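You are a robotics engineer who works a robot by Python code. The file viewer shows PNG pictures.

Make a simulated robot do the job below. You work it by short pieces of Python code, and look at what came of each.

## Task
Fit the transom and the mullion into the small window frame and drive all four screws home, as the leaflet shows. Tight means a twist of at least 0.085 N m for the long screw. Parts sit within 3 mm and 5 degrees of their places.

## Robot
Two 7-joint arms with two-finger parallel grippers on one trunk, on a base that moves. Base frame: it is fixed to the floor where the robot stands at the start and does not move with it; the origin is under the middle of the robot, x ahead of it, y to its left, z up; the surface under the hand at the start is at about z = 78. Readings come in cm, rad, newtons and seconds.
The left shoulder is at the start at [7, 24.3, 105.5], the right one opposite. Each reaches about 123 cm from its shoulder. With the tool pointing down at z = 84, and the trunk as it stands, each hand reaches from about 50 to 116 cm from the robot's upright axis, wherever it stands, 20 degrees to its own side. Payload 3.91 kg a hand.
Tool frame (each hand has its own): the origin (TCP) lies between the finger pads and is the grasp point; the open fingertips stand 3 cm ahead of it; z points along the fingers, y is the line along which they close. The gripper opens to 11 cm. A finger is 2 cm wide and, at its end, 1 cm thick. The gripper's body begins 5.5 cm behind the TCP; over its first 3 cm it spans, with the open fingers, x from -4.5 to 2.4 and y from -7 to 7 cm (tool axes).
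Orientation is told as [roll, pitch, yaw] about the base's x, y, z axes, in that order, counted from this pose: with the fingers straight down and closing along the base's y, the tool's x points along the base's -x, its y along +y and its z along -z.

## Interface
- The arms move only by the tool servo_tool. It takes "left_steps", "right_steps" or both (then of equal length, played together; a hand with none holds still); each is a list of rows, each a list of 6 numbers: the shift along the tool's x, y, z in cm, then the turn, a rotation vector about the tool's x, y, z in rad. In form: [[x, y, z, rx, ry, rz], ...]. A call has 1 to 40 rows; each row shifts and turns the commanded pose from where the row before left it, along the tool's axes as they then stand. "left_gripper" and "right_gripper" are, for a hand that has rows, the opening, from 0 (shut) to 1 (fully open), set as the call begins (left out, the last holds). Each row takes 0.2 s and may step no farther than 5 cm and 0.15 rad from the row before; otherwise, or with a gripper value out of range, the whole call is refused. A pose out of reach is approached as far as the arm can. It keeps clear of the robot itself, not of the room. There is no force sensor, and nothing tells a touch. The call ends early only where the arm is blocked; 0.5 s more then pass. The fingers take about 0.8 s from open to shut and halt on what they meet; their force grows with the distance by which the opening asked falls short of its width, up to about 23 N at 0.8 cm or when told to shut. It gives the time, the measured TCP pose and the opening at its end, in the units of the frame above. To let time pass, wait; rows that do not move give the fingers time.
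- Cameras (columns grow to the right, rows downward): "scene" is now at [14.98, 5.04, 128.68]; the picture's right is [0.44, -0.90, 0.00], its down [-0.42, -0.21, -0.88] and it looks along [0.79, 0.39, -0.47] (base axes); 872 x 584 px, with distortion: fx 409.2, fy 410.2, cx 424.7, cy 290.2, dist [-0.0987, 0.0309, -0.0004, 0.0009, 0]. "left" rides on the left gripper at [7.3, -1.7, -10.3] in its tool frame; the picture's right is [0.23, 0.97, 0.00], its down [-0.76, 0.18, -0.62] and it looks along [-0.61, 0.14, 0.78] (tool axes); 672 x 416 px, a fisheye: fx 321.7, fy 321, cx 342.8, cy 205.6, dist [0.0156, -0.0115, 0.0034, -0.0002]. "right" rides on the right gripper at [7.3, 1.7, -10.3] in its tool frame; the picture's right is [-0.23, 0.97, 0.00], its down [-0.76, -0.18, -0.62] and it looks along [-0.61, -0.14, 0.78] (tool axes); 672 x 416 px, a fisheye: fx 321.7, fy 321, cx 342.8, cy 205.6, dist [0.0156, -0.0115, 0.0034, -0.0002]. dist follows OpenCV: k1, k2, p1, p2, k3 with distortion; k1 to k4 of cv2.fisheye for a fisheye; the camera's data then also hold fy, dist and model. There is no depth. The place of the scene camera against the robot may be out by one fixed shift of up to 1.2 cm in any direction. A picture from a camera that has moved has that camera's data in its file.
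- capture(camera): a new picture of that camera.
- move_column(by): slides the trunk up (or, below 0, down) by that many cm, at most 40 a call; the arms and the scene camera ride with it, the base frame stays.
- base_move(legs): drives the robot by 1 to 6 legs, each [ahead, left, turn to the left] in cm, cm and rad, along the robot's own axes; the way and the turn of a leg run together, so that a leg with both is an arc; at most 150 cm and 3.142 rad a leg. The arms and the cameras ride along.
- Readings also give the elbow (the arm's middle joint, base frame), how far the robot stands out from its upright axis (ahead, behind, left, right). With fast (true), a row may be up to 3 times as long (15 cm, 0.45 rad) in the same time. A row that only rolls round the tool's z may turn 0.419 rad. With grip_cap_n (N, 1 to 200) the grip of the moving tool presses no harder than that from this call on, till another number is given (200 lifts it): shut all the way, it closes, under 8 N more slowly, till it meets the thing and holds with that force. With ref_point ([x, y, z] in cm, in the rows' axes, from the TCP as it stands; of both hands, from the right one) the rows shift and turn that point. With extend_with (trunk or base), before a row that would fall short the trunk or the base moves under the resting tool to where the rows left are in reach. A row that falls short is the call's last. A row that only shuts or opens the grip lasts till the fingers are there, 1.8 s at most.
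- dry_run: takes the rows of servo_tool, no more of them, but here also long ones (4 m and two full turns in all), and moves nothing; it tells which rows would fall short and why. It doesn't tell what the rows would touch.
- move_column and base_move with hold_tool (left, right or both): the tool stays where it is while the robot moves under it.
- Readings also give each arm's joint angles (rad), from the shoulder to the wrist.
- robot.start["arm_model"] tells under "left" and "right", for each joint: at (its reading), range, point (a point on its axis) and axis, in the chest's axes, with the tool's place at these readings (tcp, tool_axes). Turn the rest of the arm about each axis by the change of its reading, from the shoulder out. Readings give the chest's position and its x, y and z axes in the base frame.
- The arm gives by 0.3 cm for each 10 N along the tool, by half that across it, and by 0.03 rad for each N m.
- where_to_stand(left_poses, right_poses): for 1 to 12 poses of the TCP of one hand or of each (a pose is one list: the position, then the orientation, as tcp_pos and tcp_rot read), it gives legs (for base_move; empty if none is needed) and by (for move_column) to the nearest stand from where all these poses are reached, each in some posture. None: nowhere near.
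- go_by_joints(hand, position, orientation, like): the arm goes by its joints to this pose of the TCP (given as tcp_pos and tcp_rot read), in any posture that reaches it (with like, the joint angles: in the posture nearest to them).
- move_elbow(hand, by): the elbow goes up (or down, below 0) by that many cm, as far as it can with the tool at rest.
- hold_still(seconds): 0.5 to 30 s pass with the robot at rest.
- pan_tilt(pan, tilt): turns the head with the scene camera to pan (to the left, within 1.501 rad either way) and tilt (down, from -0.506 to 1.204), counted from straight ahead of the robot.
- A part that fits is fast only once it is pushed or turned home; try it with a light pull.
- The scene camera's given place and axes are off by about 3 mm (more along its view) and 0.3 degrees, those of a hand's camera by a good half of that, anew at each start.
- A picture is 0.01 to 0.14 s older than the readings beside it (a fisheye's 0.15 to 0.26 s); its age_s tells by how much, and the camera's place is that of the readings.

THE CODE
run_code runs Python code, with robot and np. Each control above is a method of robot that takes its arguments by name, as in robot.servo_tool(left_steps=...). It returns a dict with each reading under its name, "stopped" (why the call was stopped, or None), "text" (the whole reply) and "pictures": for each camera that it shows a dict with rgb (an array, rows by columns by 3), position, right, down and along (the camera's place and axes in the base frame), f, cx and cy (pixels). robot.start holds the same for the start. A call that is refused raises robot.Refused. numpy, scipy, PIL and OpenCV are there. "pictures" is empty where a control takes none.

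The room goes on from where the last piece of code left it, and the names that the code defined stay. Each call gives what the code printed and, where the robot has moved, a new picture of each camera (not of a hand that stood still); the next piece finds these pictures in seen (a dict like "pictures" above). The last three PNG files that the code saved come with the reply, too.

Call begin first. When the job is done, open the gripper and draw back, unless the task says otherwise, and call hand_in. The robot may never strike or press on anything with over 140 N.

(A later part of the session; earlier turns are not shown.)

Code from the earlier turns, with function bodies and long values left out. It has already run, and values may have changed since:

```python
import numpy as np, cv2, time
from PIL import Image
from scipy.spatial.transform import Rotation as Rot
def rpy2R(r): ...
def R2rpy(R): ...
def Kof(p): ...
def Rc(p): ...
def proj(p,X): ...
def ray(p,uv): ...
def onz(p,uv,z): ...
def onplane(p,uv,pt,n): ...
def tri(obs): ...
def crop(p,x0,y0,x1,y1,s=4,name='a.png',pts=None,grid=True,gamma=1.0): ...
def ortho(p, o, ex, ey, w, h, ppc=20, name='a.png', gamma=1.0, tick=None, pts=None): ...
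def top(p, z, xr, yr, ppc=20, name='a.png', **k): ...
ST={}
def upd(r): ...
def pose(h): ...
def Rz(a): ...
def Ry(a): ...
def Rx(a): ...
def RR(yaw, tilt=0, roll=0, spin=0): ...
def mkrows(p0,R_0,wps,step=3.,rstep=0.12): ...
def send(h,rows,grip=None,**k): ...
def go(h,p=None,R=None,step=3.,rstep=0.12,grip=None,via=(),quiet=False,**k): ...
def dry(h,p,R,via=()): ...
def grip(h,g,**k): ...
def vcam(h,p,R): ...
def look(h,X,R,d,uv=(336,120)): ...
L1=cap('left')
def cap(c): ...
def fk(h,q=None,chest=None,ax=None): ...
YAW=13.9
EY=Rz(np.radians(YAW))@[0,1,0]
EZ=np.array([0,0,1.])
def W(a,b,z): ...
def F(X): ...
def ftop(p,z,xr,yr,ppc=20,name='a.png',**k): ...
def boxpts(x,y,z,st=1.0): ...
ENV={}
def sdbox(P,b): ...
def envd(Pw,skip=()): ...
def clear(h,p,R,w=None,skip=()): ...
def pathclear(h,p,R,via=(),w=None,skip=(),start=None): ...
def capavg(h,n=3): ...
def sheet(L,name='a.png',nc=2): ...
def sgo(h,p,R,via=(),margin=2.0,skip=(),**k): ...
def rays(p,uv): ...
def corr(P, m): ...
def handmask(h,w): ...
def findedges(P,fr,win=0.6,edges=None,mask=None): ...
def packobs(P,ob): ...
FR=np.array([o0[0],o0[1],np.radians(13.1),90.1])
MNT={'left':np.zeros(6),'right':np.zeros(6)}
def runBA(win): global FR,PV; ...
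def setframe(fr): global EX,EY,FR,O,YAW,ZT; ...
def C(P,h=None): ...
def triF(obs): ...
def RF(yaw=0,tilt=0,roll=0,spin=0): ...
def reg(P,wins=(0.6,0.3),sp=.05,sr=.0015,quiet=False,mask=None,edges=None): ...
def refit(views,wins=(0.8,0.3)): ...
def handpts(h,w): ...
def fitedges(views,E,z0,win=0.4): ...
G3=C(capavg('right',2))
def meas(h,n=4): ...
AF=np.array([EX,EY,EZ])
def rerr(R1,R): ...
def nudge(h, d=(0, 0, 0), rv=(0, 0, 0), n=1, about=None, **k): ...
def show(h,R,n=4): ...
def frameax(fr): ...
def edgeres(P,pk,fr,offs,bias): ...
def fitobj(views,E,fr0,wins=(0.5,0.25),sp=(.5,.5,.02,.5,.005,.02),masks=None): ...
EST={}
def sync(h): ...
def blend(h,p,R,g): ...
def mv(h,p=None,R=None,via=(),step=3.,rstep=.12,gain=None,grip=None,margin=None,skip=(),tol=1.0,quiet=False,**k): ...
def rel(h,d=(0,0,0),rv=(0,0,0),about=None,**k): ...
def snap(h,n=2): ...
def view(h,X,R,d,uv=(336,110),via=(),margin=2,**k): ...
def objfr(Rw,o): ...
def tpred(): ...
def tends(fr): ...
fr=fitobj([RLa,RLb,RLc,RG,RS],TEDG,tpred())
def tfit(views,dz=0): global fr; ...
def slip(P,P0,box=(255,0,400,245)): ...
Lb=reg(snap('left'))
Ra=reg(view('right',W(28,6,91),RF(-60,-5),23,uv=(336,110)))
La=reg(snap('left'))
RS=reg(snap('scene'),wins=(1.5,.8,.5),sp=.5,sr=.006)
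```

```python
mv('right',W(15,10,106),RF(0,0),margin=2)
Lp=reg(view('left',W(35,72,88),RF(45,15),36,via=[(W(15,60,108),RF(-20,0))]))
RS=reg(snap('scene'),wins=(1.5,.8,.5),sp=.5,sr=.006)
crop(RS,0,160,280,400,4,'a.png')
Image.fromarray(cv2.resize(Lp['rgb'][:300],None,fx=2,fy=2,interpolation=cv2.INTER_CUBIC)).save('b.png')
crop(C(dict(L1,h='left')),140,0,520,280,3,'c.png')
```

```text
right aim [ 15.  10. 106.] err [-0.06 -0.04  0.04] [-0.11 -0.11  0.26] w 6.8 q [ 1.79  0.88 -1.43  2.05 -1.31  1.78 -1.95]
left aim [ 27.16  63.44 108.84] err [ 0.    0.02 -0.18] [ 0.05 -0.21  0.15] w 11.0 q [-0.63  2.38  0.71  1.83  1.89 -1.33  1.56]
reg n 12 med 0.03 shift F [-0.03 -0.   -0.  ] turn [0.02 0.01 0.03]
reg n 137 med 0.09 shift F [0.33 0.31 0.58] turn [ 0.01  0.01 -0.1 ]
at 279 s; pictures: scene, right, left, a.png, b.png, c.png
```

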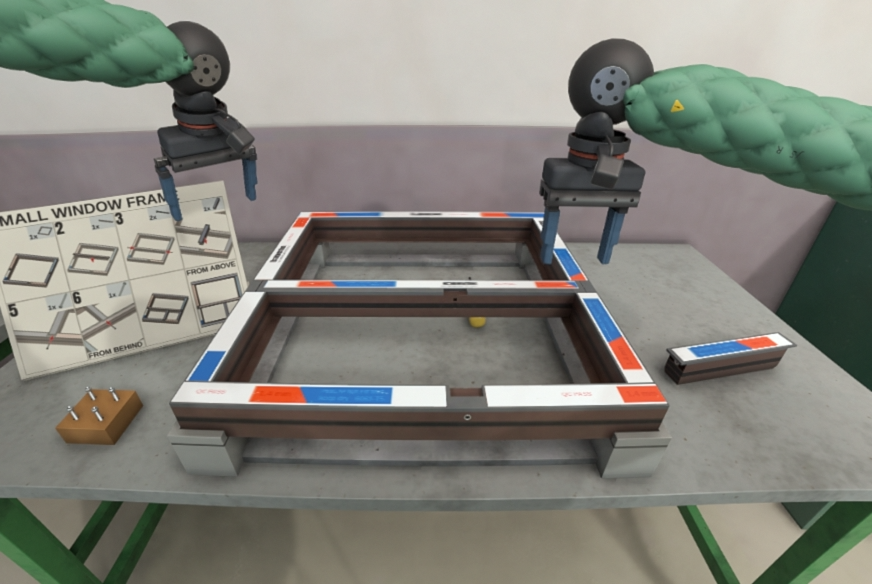

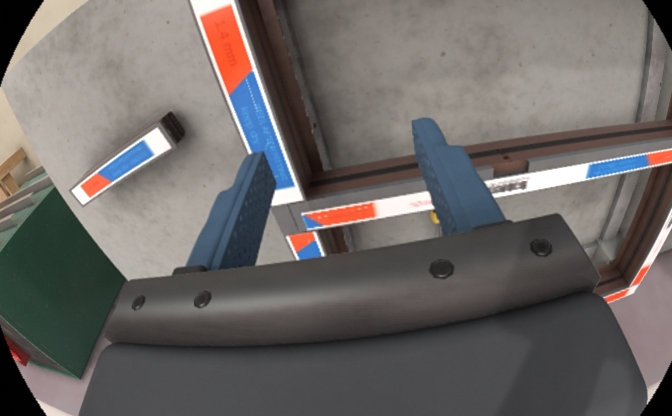

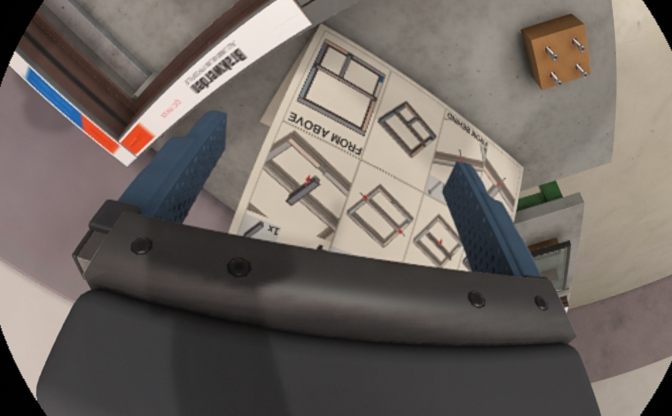

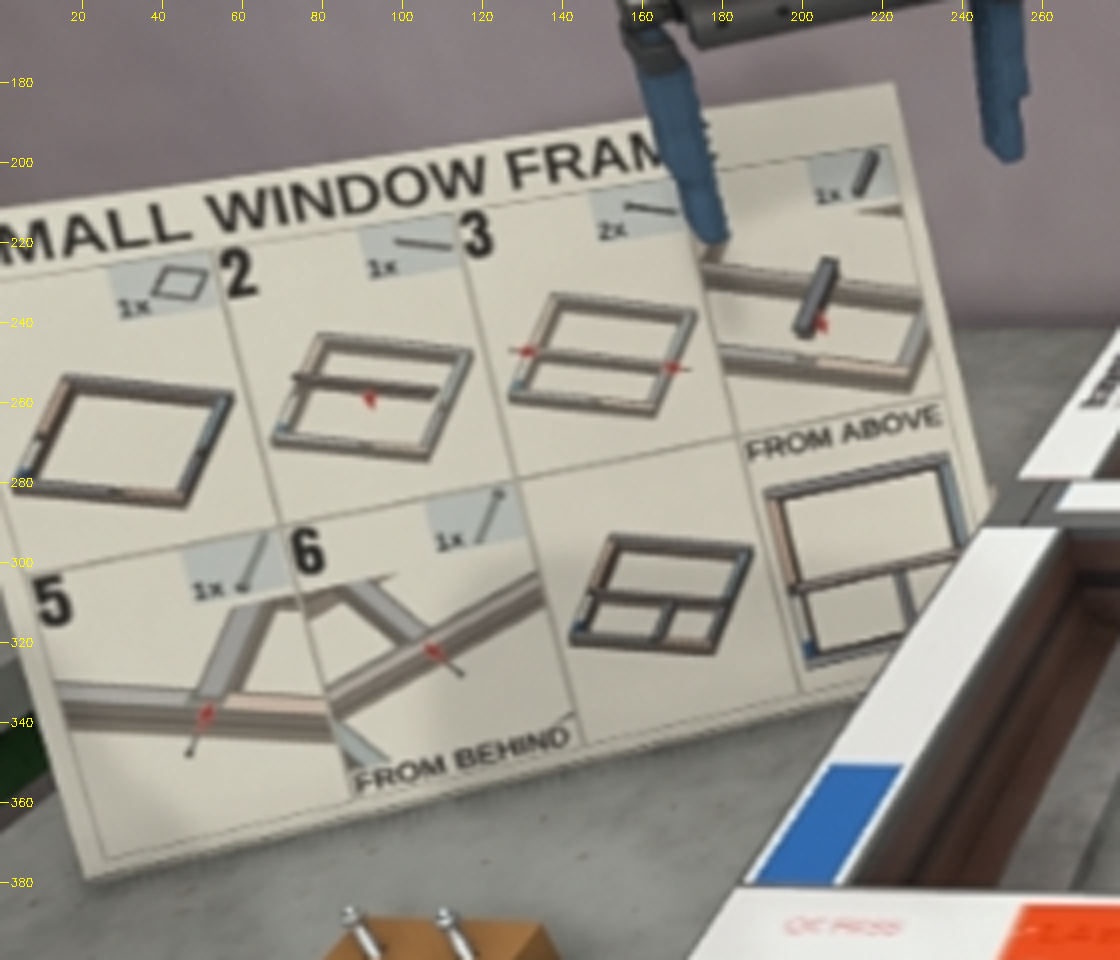

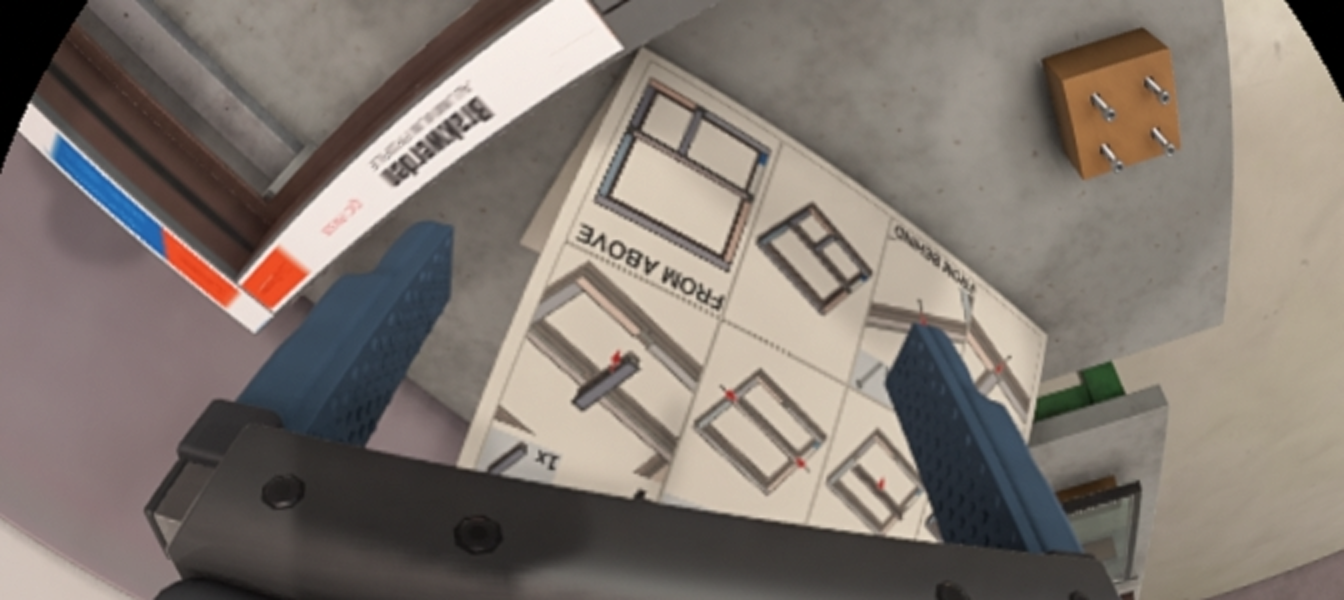

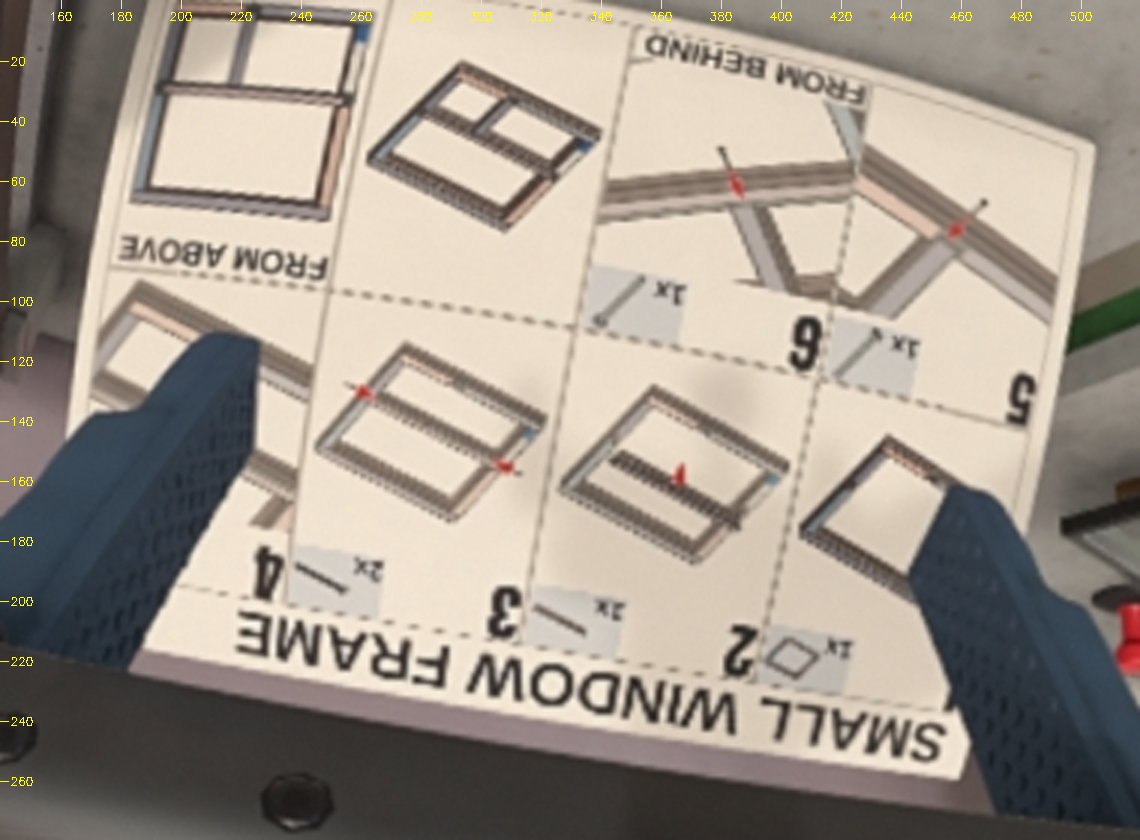

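```python
L1c=C(dict(L1,h='left'))
pts=[triF([(RS,(20.7,379.3)),(Lp,(523.5,166.5)),(L1c,(505,47))]),
 triF([(RS,(183.2,268.3)),(Lp,(361,159.5)),(L1c,(249.5,96.5))]),
 triF([(RS,(222.7,180.2)),(L1c,(182.5,223.5))]),
 triF([(RS,(131.3,247.3)),(Lp,(400.5,231.5)),(L1c,(308,155))]),
 triF([(RS,(51,337.8)),(Lp,(499.5,184)),(L1c,(458.3,76.3))]),
 F(onz(Lp,(322,23.5),78.1))]
pts=np.array(pts);print(pts)
c=pts.mean(0);n=np.linalg.svd(pts-c)[2][2];print('n',n,(pts-c)@n)
n=n*np.sign(n[0]);a=np.cross(n,[0,0,1.]);a/=np.linalg.norm(a);a*=np.sign(-a[1]);b=np.cross(n,a);print(a,b,np.cross(a,b))
uv=np.c_[(pts-pts[0])@a,(pts-pts[0])@b];print(uv)
TLf=pts[0]+b*uv[2,1];TLf=TLf-n*((TLf-c)@n)
LEAF=(W(*TLf),AF.T@a,AF.T@b)
def drvpose(tip,d,alpha,phi,Ld=16.3,z0=2.0):
    # d: the driver's direction in F; phi: swing of the hand about d (clockwise from behind), 0 = above
    d=np.array(d,float);yaw=np.degrees(np.arctan2(d[1],d[0]));R=RF(yaw,90-alpha);dw=AF.T@d
    R=Rot.from_rotvec(dw*np.radians(phi)).as_matrix()@R
    return np.array(tip)-dw*Ld-R@[0,0,z0],R
for al in(45,55,65,75,90):
    print(al,[(ph,clear('left',*drvpose(W(28,64,89.55),(0,-1,0),al,ph),w=3.2)[0]) for ph in(-30,-15,0,30,60,75,90)])
for be in(45,55):
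    R=RF(90,be-90);p=W(28,68.5,89.55)-R@[0,0,2.2];print('insert',be,clear('left',p,R,w=.9))
```

```text
[ 15.531 103.097  78.603] [array([0.6, 0.4]), array([0.3, 0.4]), array([-0.1,  0.2])]
[34.964 78.091 90.651] [array([0.1, 0.2]), array([0.1, 0.9]), array([-0.3, -0.5])]
[ 54.317  75.657 103.451] [array([-2.3, -4.7]), array([-0.4, -6.8])]
[34.183 86.822 95.718] [array([-0.2,  0.2]), array([-0.1,  0.5]), array([-0.3, -0.3])]
[20.919 98.878 83.947] [array([0.3, 0.1]), array([0.1, 0.5]), array([-0. , -0.3])]
[[ 15.531 103.097  78.603]
 [ 34.964  78.091  90.651]
 [ 54.317  75.657 103.451]
 [ 34.183  86.822  95.718]
 [ 20.919  98.878  83.947]
 [ 33.457  65.499  78.1  ]]
n [-0.681 -0.357  0.639] [-1.476  1.919 -2.21   2.573 -0.223 -0.584]
[ 0.464 -0.886  0.   ] [-0.566 -0.297 -0.769] [ 0.681  0.357 -0.639]
[[  0.      0.   ]
 [ 31.169 -12.846]
 [ 42.31  -32.925]
 [ 23.074 -18.891]
 [  6.237  -5.908]
 [ 41.623   1.396]]
45 [(-30, (-3.0, 'wrist', 'leaflet')), (-15, (-0.6, 'cam', 'leaflet')), (0, (-0.1, 'cam', 'leaflet')), (30, (0.2, 'cam', 'leaflet')), (60, (-0.6, 'cam', 'leaflet')), (75, (-1.3, 'cam', 'leaflet')), (90, (-2.1, 'cam', 'leaflet'))]
55 [(-30, (-1.5, 'wrist', 'leaflet')), (-15, (-0.1, 'body', 'leaflet')), (0, (1.9, 'cam', 'leaflet')), (30, (2.8, 'cam', 'leaflet')), (60, (2.1, 'cam', 'leaflet')), (75, (1.2, 'cam', 'leaflet')), (90, (-0.1, 'cam', 'leaflet'))]
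65 [(-30, (-0.5, 'body', 'leaflet')), (-15, (1.0, 'body', 'leaflet')), (0, (2.4, 'finger', 'leaflet')), (30, (3.1, 'finger', 'leaflet')), (60, (3.2, 'finger', 'leaflet')), (75, (2.8, 'finger', 'leaflet')), (90, (-0.5, 'wrist', 'sb'))]
75 [(-30, (-0.5, 'body', 'leaflet')), (-15, (1.8, 'body', 'leaflet')), (0, (2.4, 'finger', 'leaflet')), (30, (3.1, 'finger', 'leaflet')), (60, (3.2, 'finger', 'leaflet')), (75, (2.8, 'finger', 'leaflet')), (90, (-0.9, 'wrist', 'sb'))]
90 [(-30, (0.7, 'body', 'leaflet')), (-15, (2.2, 'finger', 'leaflet')), (0, (2.4, 'finger', 'leaflet')), (30, (3.2, 'finger', 'leaflet')), (60, (3.3, 'finger', 'leaflet')), (75, (2.8, 'finger', 'leaflet')), (90, (-0.9, 'wrist', 'sb'))]
insert 45 [(3.8, 'body', 'leaflet'), (5.2, 'finger', 'lj'), (6.8, 'wrist', 'leaflet'), (13.4, 'cam', 'leaflet')]
insert 55 [(5.0, 'body', 'leaflet'), (5.2, 'finger', 'lj'), (8.9, 'wrist', 'leaflet'), (13.0, 'cam', 'lj')]
at 279 s; pictures: none, as the robot has not moved
```

```python
q=pts[[0,1,3,4,5]];q[4]=F(onz(Lp,(322,23.5),78.5))
c=q.mean(0);n=np.linalg.svd(q-c)[2][2];n=n*np.sign(n[0]);print('n',n,(q-c)@n)
TRf=F(onplane(RS,(222.7,180.2),W(*c),AF.T@n));print('TR',TRf)
a=np.cross(n,[0,0,1.]);a/=np.linalg.norm(a);a*=np.sign(-a[1]);b=np.cross(n,a)
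print(np.c_[(np.vstack([q,TRf])-q[0])@a,(np.vstack([q,TRf])-q[0])@b])
TLf=q[0]+b*((TRf-q[0])@b);LEAF=(W(*TLf),AF.T@a,AF.T@b)
for al in(45,55,65,75,90):
    print(al,[(ph,clear('left',*drvpose(W(28,64,89.55),(0,-1,0),al,ph),w=3.2)[0][:2]) for ph in(-30,-15,0,30,60,75,90)])
for be in(45,55):
    R=RF(90,be-90);p=W(28,68.5,89.55)-R@[0,0,2.2];print('insert',be,clear('left',p,R,w=.9))
```

```text
n [ 0.783  0.371 -0.499] [ 0.002 -0.056  0.042 -0.007  0.02 ]
TR [ 46.97   71.609 104.577]
[[  0.      0.   ]
 [ 30.915 -13.868]
 [ 22.689 -19.77 ]
 [  6.118  -6.161]
 [ 41.693   0.108]
 [ 41.91  -29.968]]
45 [(-30, (-6.2, 'wrist')), (-15, (-3.2, 'wrist')), (0, (-1.6, 'cam')), (30, (-1.0, 'cam')), (60, (-1.4, 'cam')), (75, (-2.0, 'cam')), (90, (-2.8, 'cam'))]
55 [(-30, (-5.6, 'wrist')), (-15, (-1.6, 'wrist')), (0, (-0.4, 'body')), (30, (1.4, 'cam')), (60, (1.3, 'cam')), (75, (0.6, 'cam')), (90, (-0.4, 'cam'))]
65 [(-30, (-4.4, 'wrist')), (-15, (-0.5, 'body')), (0, (0.5, 'body')), (30, (1.8, 'finger')), (60, (2.6, 'finger')), (75, (2.1, 'finger')), (90, (-0.5, 'wrist'))]
75 [(-30, (-3.0, 'wrist')), (-15, (-0.5, 'body')), (0, (1.2, 'finger')), (30, (1.8, 'finger')), (60, (2.6, 'finger')), (75, (2.1, 'finger')), (90, (-0.9, 'wrist'))]
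90 [(-30, (-1.2, 'wrist')), (-15, (0.3, 'body')), (0, (1.2, 'finger')), (30, (1.8, 'finger')), (60, (2.7, 'finger')), (75, (2.2, 'finger')), (90, (-0.9, 'wrist'))]
insert 45 [(1.9, 'body', 'leaflet'), (4.1, 'wrist', 'leaflet'), (5.2, 'finger', 'lj'), (10.2, 'cam', 'leaflet')]
insert 55 [(2.9, 'body', 'leaflet'), (5.2, 'finger', 'lj'), (5.9, 'wrist', 'leaflet'), (11.4, 'cam', 'leaflet')]
at 279 s; pictures: none, as the robot has not moved
```

```python
def basef(): b=ST['robot x, y, heading'];return np.r_[F([b[0],b[1],0])[:2],np.degrees(b[2])-YAW]
def baseto(x,y,hd=0):
    b=basef();d=Rz(-np.radians(b[2]))@[x-b[0],y-b[1],0];legs=[[d[0],d[1],0]]
    if abs(hd-b[2])>1: legs.append([0,0,np.radians(hd-b[2])])
    r=upd(robot.base_move(legs=legs));sync('left');sync('right');print('base',basef(),'L',F(pose('left')[0]),'R',F(pose('right')[0]))
def column(by):
    r=upd(robot.move_column(by=by));sync('left');sync('right');print('chest z',ST['chest position'][2],'L',F(pose('left')[0]),'R',F(pose('right')[0]))
mv('left',W(10,55,106),RF(0,0),margin=2)
column(14)
baseto(-58,58)
upd(robot.pan_tilt(pan=0.1,tilt=0.65))
Sa=C(view('left',W(6.9,81,83),RF(0,-15),24))
Sb=C(view('left',W(6.9,81,83),RF(0,40),22))
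crop(Sa,250,40,430,190,6,'a.png');crop(Sb,250,40,430,190,6,'b.png')
```

```text
left aim [ 10.  55. 106.] err [-0.05 -0.13  0.02] [ 0.23  0.06 -0.26] w 11.0 q [-0.62  2.24  0.87  2.16  2.07 -1.38  1.  ]
chest z 119.48 L [ 10.108  54.997 120.03 ] R [ 15.     10.169 120.   ]
base [-58.116  57.962   0.146] L [  1.844  83.719 120.05 ] R [  6.871  38.809 120.12 ]
left aim [ 8.61 81.26 94.95] err [-0.04 -0.16  0.07] [ 0.06  0.07 -0.1 ] w 11.0 q [-1.04  2.42  0.77  1.97  2.04 -1.19  0.92]
left aim [-0.15 81.38 90.29] err [-0.02 -0.18  0.01] [0.13 0.12 0.2 ] w 11.0 q [-1.06  2.3   0.59  2.49  0.5  -1.12  2.  ]
at 291 s; pictures: scene, right, left, a.png, b.png
```

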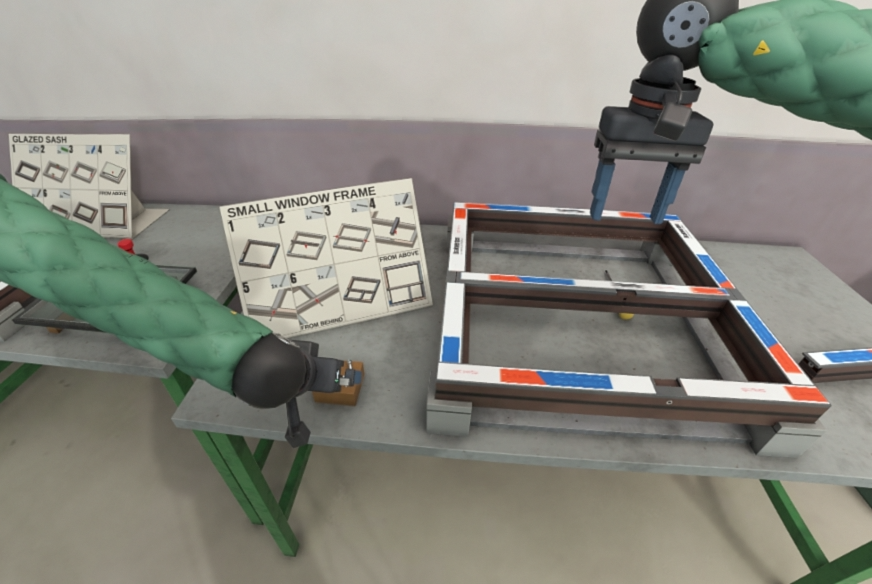

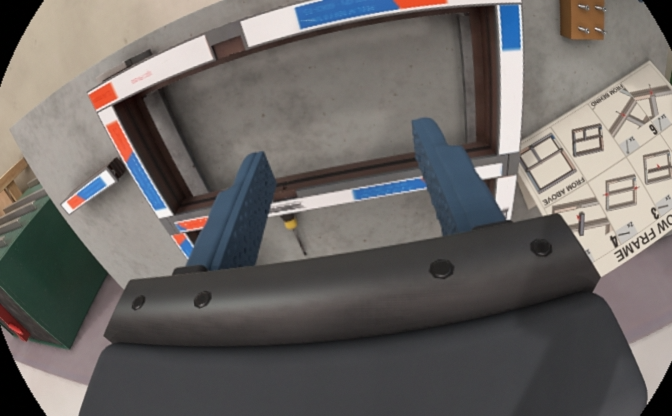

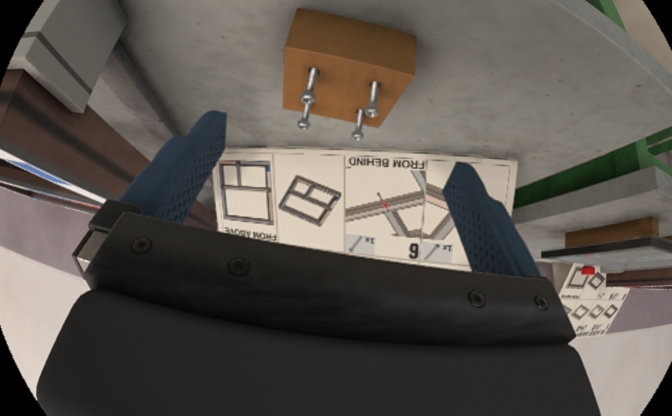

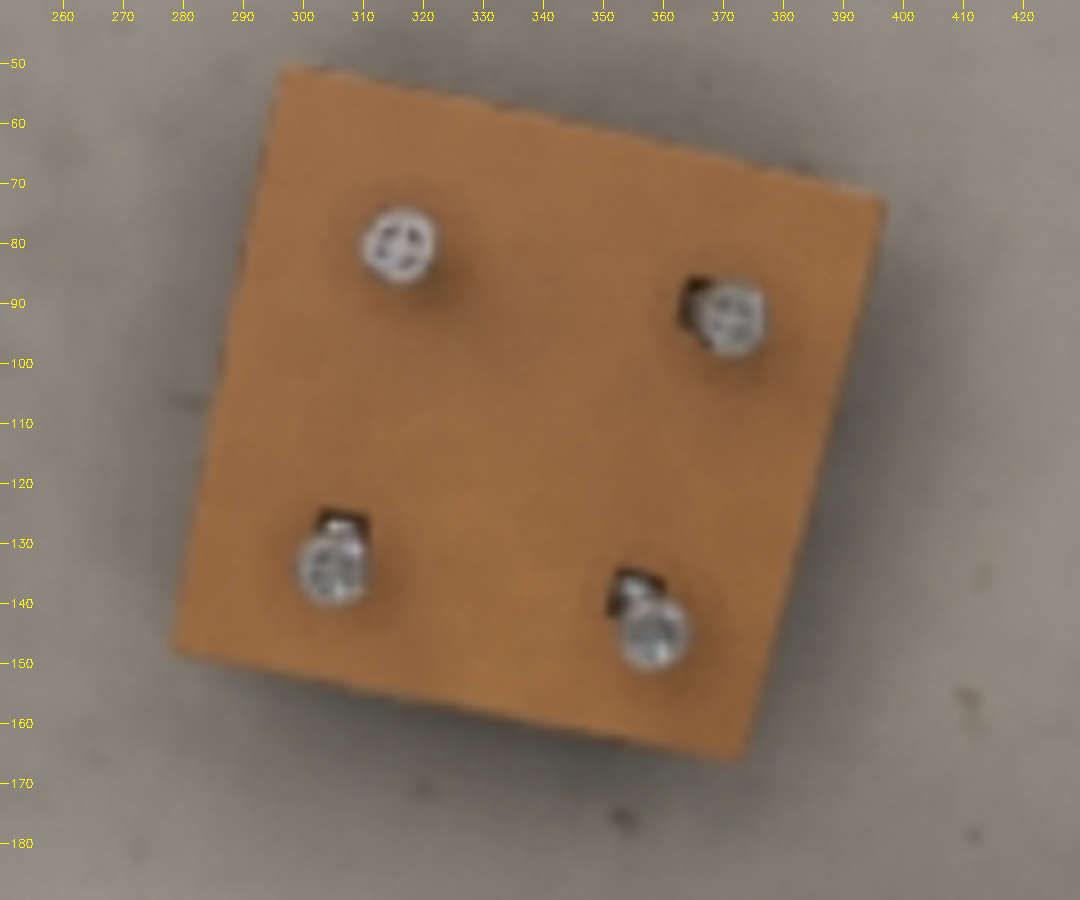

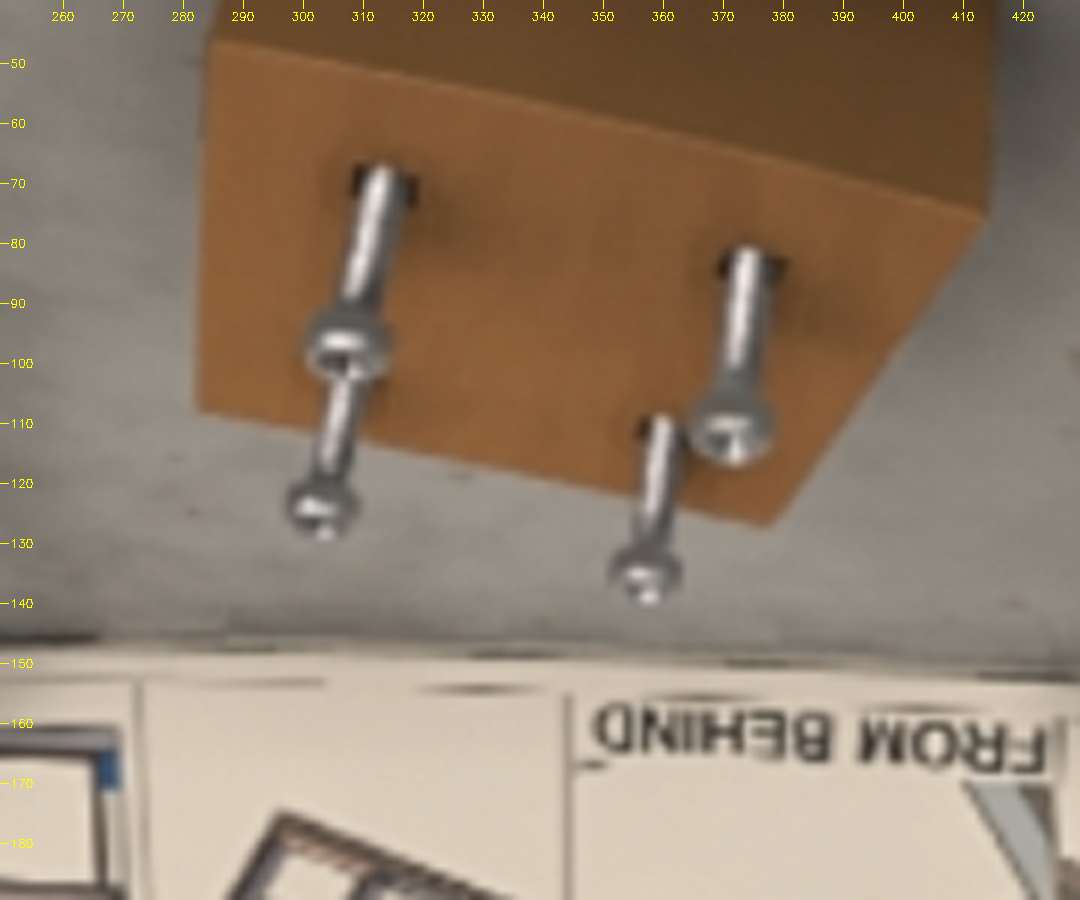

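```python
SH=[triF([(Sa,a),(Sb,b)]) for a,b in zip([(316.2,80.3),(371.4,92.5),(305,134.5),(358.5,145)],[(307.5,96.8),(371.5,110.8),(303.2,123.8),(357,135)])]
for a,b in [((297,50.5),(285,46)),((397.5,73),(414,75.5)),((278,148),(282.3,108)),((373,166.5),(378,127.5))]: triF([(Sa,a),(Sb,b)])
BE=50
Rp=RF(0,BE);pp=W(*SH[2])-Rp@[0,0,2.2]
print(F(pp),clear('left',pp,Rp,w=2.2))
Rp0=RF(0,BE);pp0=W(*SH[0])-Rp0@[0,0,2.2]
dry('left',pp0,Rp0);dry('left',pp,Rp)
Ri=Rot.from_rotvec(-EY*np.radians(-20)).as_matrix()@RF(90,BE-90);print(AF@Ri[:,2])
pi_=W(28,68.5,89.55)-Ri@[0,0,2.2];print(clear('left',pi_,Ri,w=.9))
dry('left',pi_,Ri,via=[(W(10,78,100),RF(0,20)),(W(15,72,100),RF(45,0))])
```

```text
[ 5.089 78.98  83.526] [array([0.1, 0. ]), array([-0.1, -0. ])]
[ 5.094 83.01  83.549] [array([0.4, 0. ]), array([-0.4, -0.1])]
[ 9.132 78.974 83.485] [array([0., 0.]), array([-0., -0.])]
[ 9.102 82.994 83.525] [array([0.1, 0. ]), array([-0.1, -0. ])]
[ 3.156 77.043 81.44 ] [array([0.2, 0.1]), array([-0.3, -0. ])]
[ 3.144 84.966 81.459] [array([0.4, 0. ]), array([-0.5, -0.2])]
[11.038 77.005 81.527] [array([-0., -0.]), array([0., 0.])]
[11.032 84.933 81.522] [array([0.3, 0. ]), array([-0.3, -0.1])]
[ 7.447 78.974 84.9  ] [(-2.2, 'finger', 'sb'), (2.3, 'body', 'sb'), (5.0, 'cam', 'table'), (6.1, 'wrist', 'sb')]
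every row is in reach
every row is in reach
[-0.262 -0.643 -0.72 ]
[(0.1, 'body', 'leaflet'), (0.7, 'wrist', 'leaflet'), (5.2, 'finger', 'lj'), (5.9, 'cam', 'leaflet')]
left hand would fall short: row 6, 7 (row 6: joint 1, 2 at its end (1 is at the shoulder); short by 5.3 cm and 0.384 rad; another posture of the arm reaches the last pose; with extend_with the robot looks for a place from which the rows are in reach)
at 291 s; pictures: scene
```

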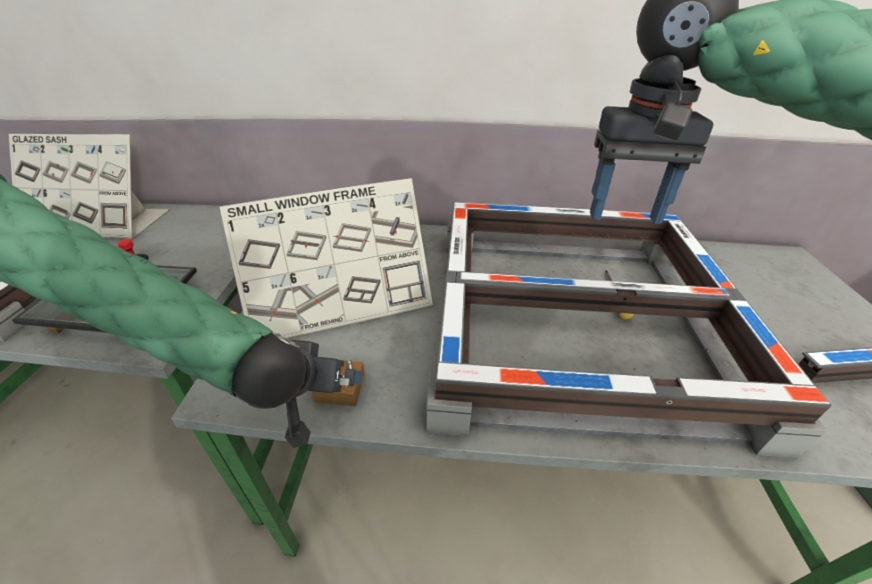

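```python
lib6=r'''
AM={h:{k:np.array(v) for k,v in robot.start['arm_model'][h].items()} for h in('left','right')}
def rodr(a,t):
    K=np.array([[0,-a[2],a[1]],[a[2],0,-a[0]],[-a[1],a[0],0]]);return np.eye(3)+np.sin(t)*K+(1-np.cos(t))*K@K
def chain(h,q):
    m=AM[h];R=np.eye(3);t=np.zeros(3);P=[];A=[]
    for i in range(7):
        a=m['axis'][i]/np.linalg.norm(m['axis'][i]);o=m['point'][i];P.append(R@o+t);A.append(R@a)
        Q=rodr(a,q[i]-m['at'][i]);t=t+R@(o-Q@o);R=R@Q
    return R@m['tcp']+t,R@m['tool_axes'].T,np.array(P),np.array(A)
def chestof(base=None):
    if base is None: return np.array(ST['chest position']),np.array(ST['chest axes']).T
    x,y,hd,z=base;return W(x,y,z),Rz(FR[2]+np.radians(hd))
def ik(h,p,R,q0,base=None,center=0.0,it=60):
    c,Cx=chestof(base);pc=Cx.T@(p-c);Rc_=Cx.T@R;q=np.array(q0,float);lo,hi=AM[h]['range'].T
    for k in range(it):
        t,Rt,P,A=chain(h,q)
        e=np.r_[(pc-t)/30,Rot.from_matrix(Rc_@Rt.T).as_rotvec()]
        J=np.vstack([np.cross(A,t-P).T/30,A.T]);Ji=J.T@np.linalg.inv(J@J.T+1e-4*np.eye(6))
        u=(2*q-lo-hi)/(hi-lo);dq=Ji@e+(np.eye(7)-Ji@J)@(-center*u**5*(k<it-8))
        dq*=min(1,.4/max(1e-9,abs(dq).max()));q=np.clip(q+dq,lo,hi)
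        if center==0 and np.linalg.norm(e)<1e-4: break
    t,Rt,P,A=chain(h,q);err=np.linalg.norm(pc-t)+30*Rot.from_matrix(Rc_@Rt.T).magnitude()
    return q,err,np.minimum(q-lo,hi-q).min(),F(c+Cx@P[3])
def postures(h,p,R,base=None,n=30,seed=0):
    rg=np.random.default_rng(seed);lo,hi=AM[h]['range'].T;out=[]
    for i in range(n):
        q,e,m,el=ik(h,p,R,lo+rg.random(7)*(hi-lo),base,center=.3)
        if e<.3 and not any(abs(q-o[0]).max()<.5 for o in out): out.append((q,m,el))
    for q,m,el in sorted(out,key=lambda o:-o[1]): print('  ',q.round(2),'margin %.2f'%m,'elbow',el.round(0))
    return out
'''
open('lib6.py','w').write(lib6);exec(lib6)
def swing(R,d,phi): return Rot.from_rotvec(AF.T@np.array(d,float)*np.radians(phi)).as_matrix()@R
Ri=swing(RF(90,BE-90),(0,-1,0),20);pi_=W(28,68.5,89.55)-Ri@[0,0,2.2];print(clear('left',pi_,Ri,w=.9))
print('pick');postures('left',pp,Rp)
print('insert');postures('left',pi_,Ri)
print('right pick');postures('right',pp,Rp);
```

```text
[(4.4, 'body', 'leaflet'), (5.2, 'finger', 'lj'), (8.1, 'wrist', 'leaflet'), (13.3, 'cam', 'lj')]
pick
   [ 0.1   0.37 -0.29  2.31  0.05 -1.46  0.46] margin 0.21 elbow [-42. 101.  69.]
   [ 0.64  0.94 -1.04  2.31  0.21 -1.36  1.22] margin 0.21 elbow [-29. 124.  93.]
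insert
   [ 0.87  0.65 -0.83  1.69 -1.77  1.16 -0.97] margin 0.83 elbow [-15. 113.  92.]
   [ 1.4   0.8  -1.61  1.69 -1.39  0.7  -0.97] margin 0.83 elbow [-11. 118. 112.]
   [ 1.17  0.78 -1.28  1.69  1.58 -0.88  2.2 ] margin 0.80 elbow [-13. 118. 104.]
   [ 0.76  0.55 -0.63  1.69  1.26 -1.3   2.13] margin 0.71 elbow [-16. 108.  87.]
right pick
   [ 1.68 -0.01 -2.11  1.89 -2.46  1.45 -0.96] margin 0.39 elbow [  3.  37. 123.]
   [ 1.4   0.11 -1.84  1.89  0.47 -1.63  1.9 ] margin 0.37 elbow [  2.  31. 109.]
   [ 0.39 -0.11 -0.91  1.89 -0.44 -1.65  0.79] margin 0.30 elbow [-28.  42.  71.]
   [ 0.31 -0.18 -0.83  1.89  2.62  1.6  -2.45] margin 0.22 elbow [-33.  46.  70.]
at 291 s; pictures: none, as the robot has not moved
```

```python
mv('left',W(2,85,121),RF(0,0),via=[(W(0,82,100),RF(0,30))],margin=2)
q,e,m,el=ik('left',W(2,85,121),RF(0,0),[1.6,1.1,-1.4,2.2,1.6,-1.6,0.9]);print(q,e,m,el)
try:
    r=upd(robot.go_by_joints(hand='left',position=list(W(2,85,121)),orientation=list(R2rpy(RF(0,0))),like=list(q)));print(r['text'])
except robot.Refused as ex: print('refused',ex)
sync('left')
```

```text
left aim [  2.  85. 121.] err [-0.02  0.01 -0.05] [-0.   -0.29 -0.08] w 11.0 q [-0.48  2.28  0.7   2.15  2.14 -1.31  0.92]
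[ 1.745  1.045 -1.338  2.133  1.858 -1.839  1.138] 2.456386549490921e-10 0.1680813980590845 [-21.298 126.958 125.761]
clock: 303.6
left_tcp_pos: [44.2, 89.17, 121.04]
left_tcp_rot: [-0.006, 0.0, 0.226]
left_grip_width: 11.0
left_joint angles: [1.765, 1.044, -1.34, 2.145, 1.871, -1.838, 1.152]
left_elbow: [11.5, 124.82, 125.75]
right_tcp_pos: [59.54, 44.99, 120.13]
right_tcp_rot: [-0.002, 0.0, 0.233]
right_grip_width: 6.8
right_joint angles: [1.794, 0.883, -1.424, 2.046, -1.304, 1.782, -1.948]
right_elbow: [47.87, -2.69, 128.11]
trunk travel left (down, up): [-63.9, 30.1]
robot x, y, heading: [-8.36, 49.14, 0.233]
stands out: [70.9, 27.0, 77.8, 72.0]
chest position: [-7.42, 49.54, 119.36]
chest axes: [[0.9737, 0.2277, -0.0087], [-0.2277, 0.9737, -0.0004], [0.0084, 0.0024, 1.0]]
head pan, tilt: [0.099, 0.649]
at 304 s; pictures: scene, left
```

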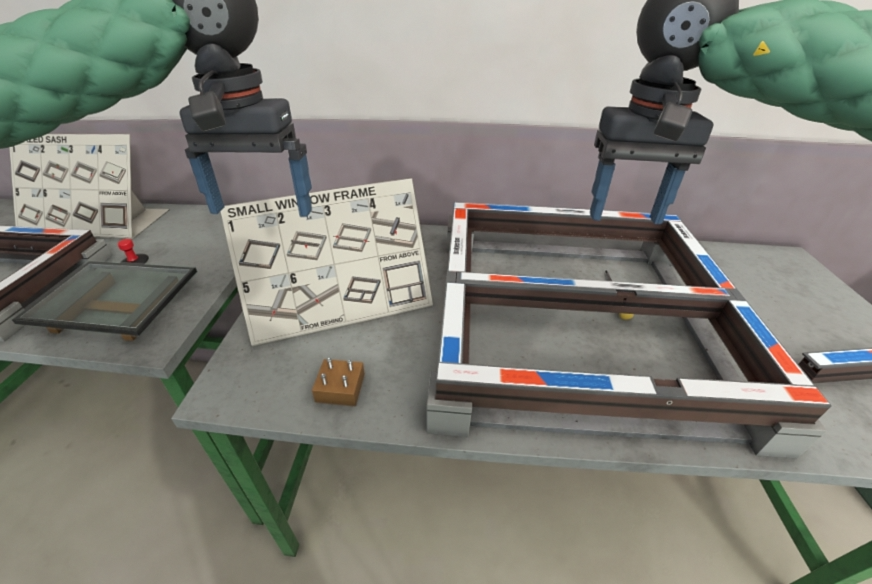

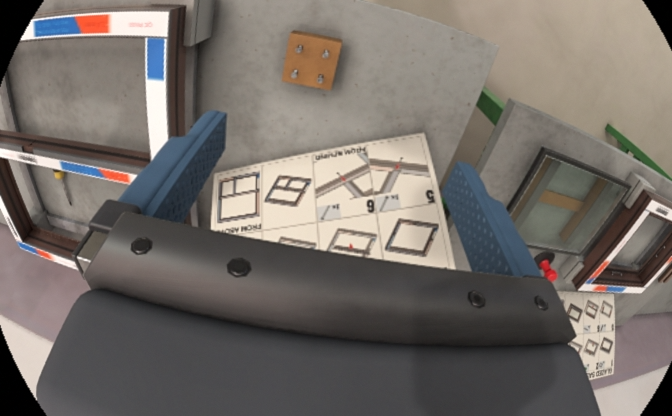

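```python
del ENV['sb'];ENV['sb']=(3.1,11.1,77,85,78,81.5)
def tool(P,X):
    # a point in the tool's axes, by the camera's own pose
    h=P['h'];T=corr(vcam(h,np.zeros(3),np.eye(3)),MNT[h]);return T['position']+Rc(T).T@(Rc(P)@(np.array(X)-P['position']))
def campose(P):
    h=P['h'];T=corr(vcam(h,np.zeros(3),np.eye(3)),MNT[h]);R=Rc(P).T@Rc(T);return np.array(P['position'])-R@T['position'],R
def tcam(P):
    h=P['h'];T=corr(vcam(h,np.zeros(3),np.eye(3)),MNT[h]);T['rgb']=P['rgb'];T['h']=h;T['w']=P.get('w');return T
Z0=2.0
pp=W(*SH[0])-Rp@[0,0,Z0]
dry('left',pp+[0,0,4],Rp,via=[(W(2,80,100),RF(0,35))])
mv('left',pp+[0,0,4],Rp,via=[(W(2,80,100),RF(0,35))],margin=1,grip=0.22)
P=C(snap('left'));print(tool(P,W(*SH[0])),F(ST['left_elbow']))
crop(P,250,0,430,190,5,'a.png',pts=proj(P,[W(*x) for x in SH]))
```

```text
every row is in reach
left aim [ 3.56 78.98 88.81] err [-0.01  0.3  -0.12] [0.3  0.15 0.15] w 2.44 q [ 1.24  1.04 -1.68  2.43  0.27 -1.38  1.57]
[ 3.084 -0.272  4.398] [-22.458 127.443 109.15 ]
at 307 s; pictures: scene, left, a.png
```

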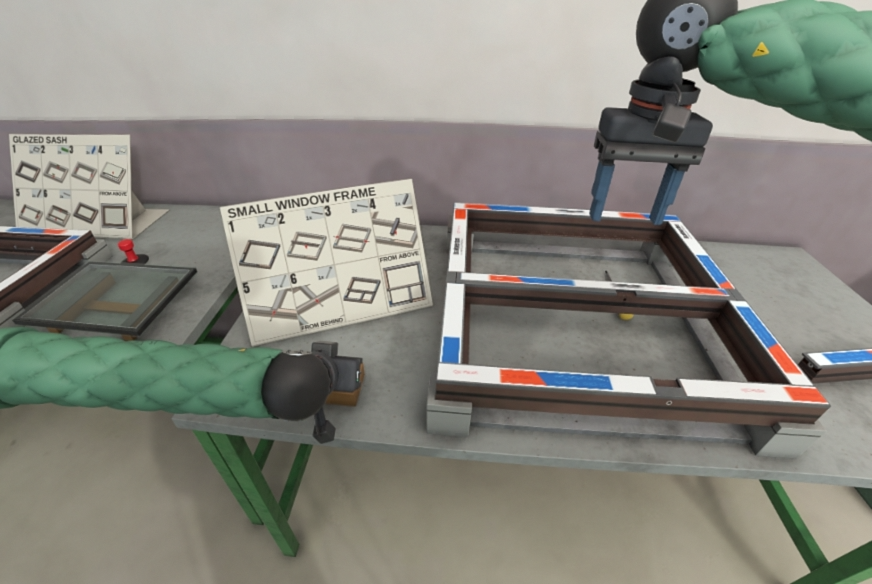

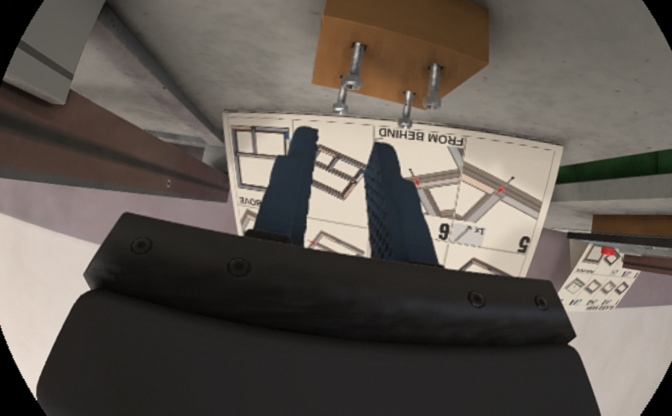

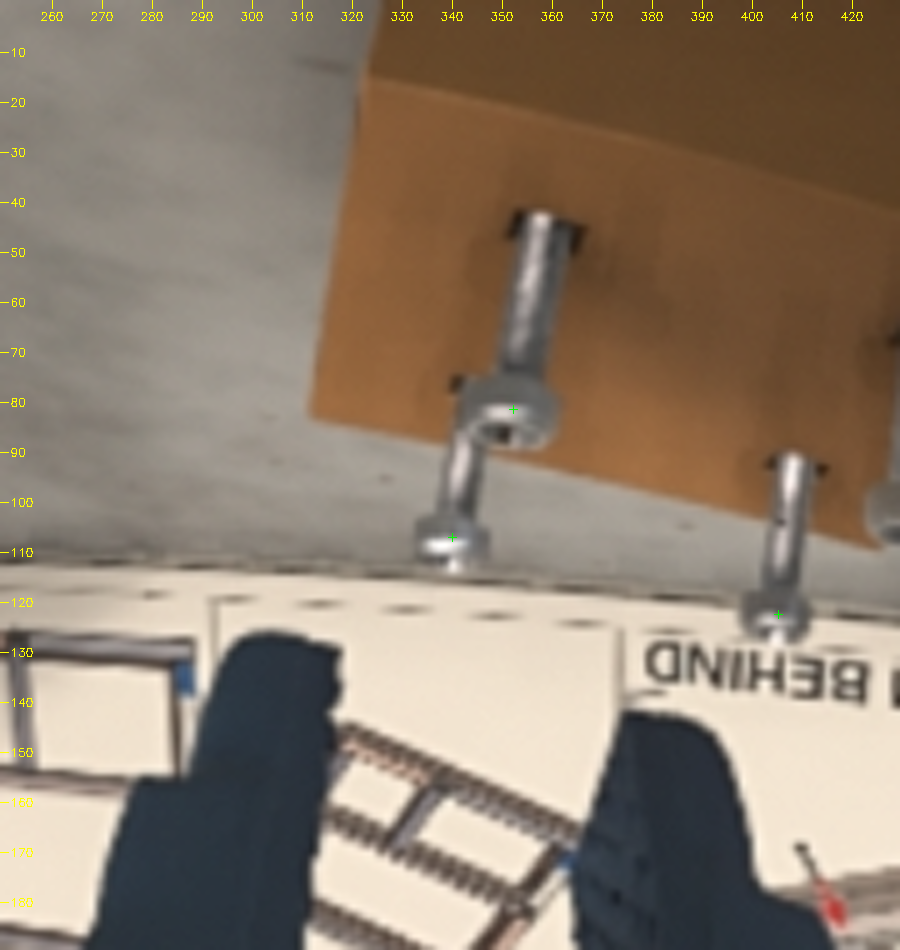

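```python
def tmove(h,d,**k):
    p,R=EST[h];k.setdefault('gain',0);return mv(h,p+R@np.array(d,float),R,**k)
T=tcam(P);print(proj(T,[(1,1.22,3),(1,-1.22,3),(-1,1.22,3),(-1,-1.22,3)]))
d=tool(P,W(*SH[0]))-[0,0,Z0];tmove('left',d,step=.8)
P=C(snap('left'));print(tool(P,W(*SH[0])))
crop(P,270,70,420,210,6,'a.png',pts=np.vstack([proj(P,[W(*x) for x in SH]),proj(tcam(P),[(1,1.22,3),(1,-1.22,3),(-1,1.22,3),(-1,-1.22,3)])]),gamma=.6)
```

```text
[[373.543 139.705]
 [321.468 128.744]
 [362.311 174.819]
 [313.527 165.298]]
left aim [ 3.4  78.87 84.85] err [ 0.11 -0.   -0.07] [0.22 0.08 0.16] w 2.44 q [ 1.18  1.02 -1.7   2.39  0.19 -1.36  1.6 ]
[-0.115  0.011  2.12 ]
at 309 s; pictures: scene, left, a.png
```

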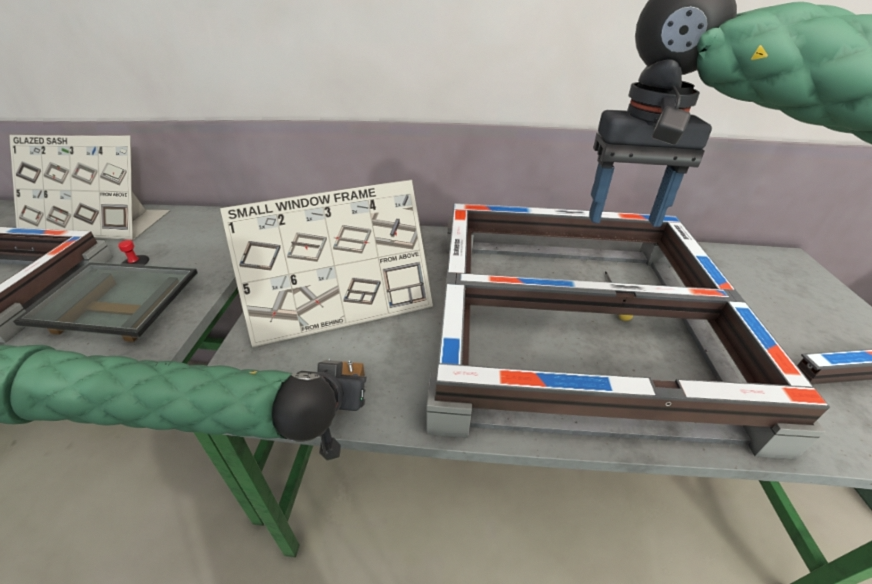

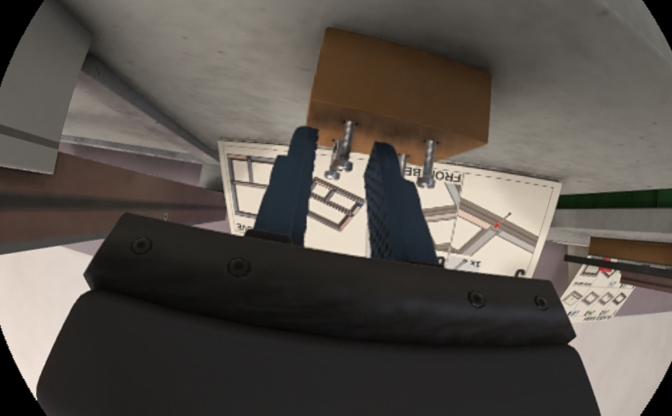

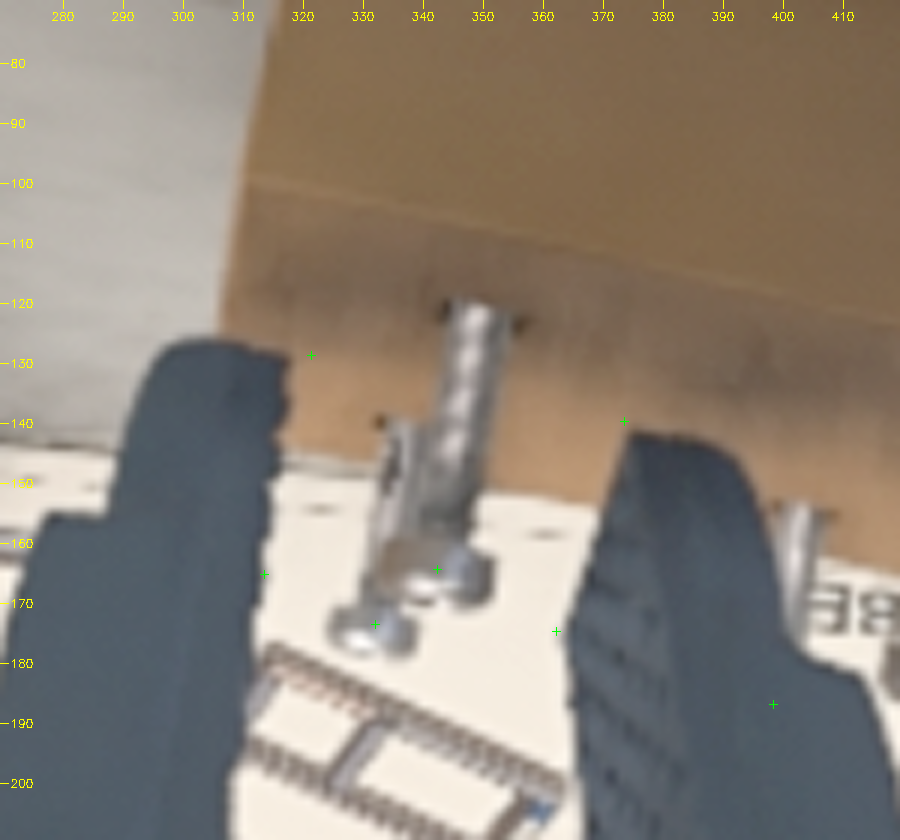

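```python
grip('left',0.0,grip_cap_n=22)
P0=C(snap('left'))
rel('left',(0,0,1),step=.4)
P1=C(snap('left'));print(ST['left_grip_width'])
rel('left',(0,0,6),step=1)
P2=C(snap('left'));print(ST['left_grip_width'])
Image.fromarray(np.hstack([crop(q,300,20,410,200,4,None,gamma=.7) for q in(P0,P1,P2)])).save('a.png')
```

```text
left width 0.83
left aim [ 3.4  78.87 85.85] err [ 0.01  0.02 -0.08] [0.15 0.08 0.08] w 0.83 q [ 1.22  1.03 -1.71  2.4   0.22 -1.36  1.6 ]
0.83
left aim [ 3.4  78.87 91.85] err [0.24 0.02 0.2 ] [0.15 0.08 0.08] w 0.83 q [ 1.29  1.04 -1.66  2.46  0.34 -1.41  1.55]
0.83
at 313 s; pictures: scene, left, a.png
```

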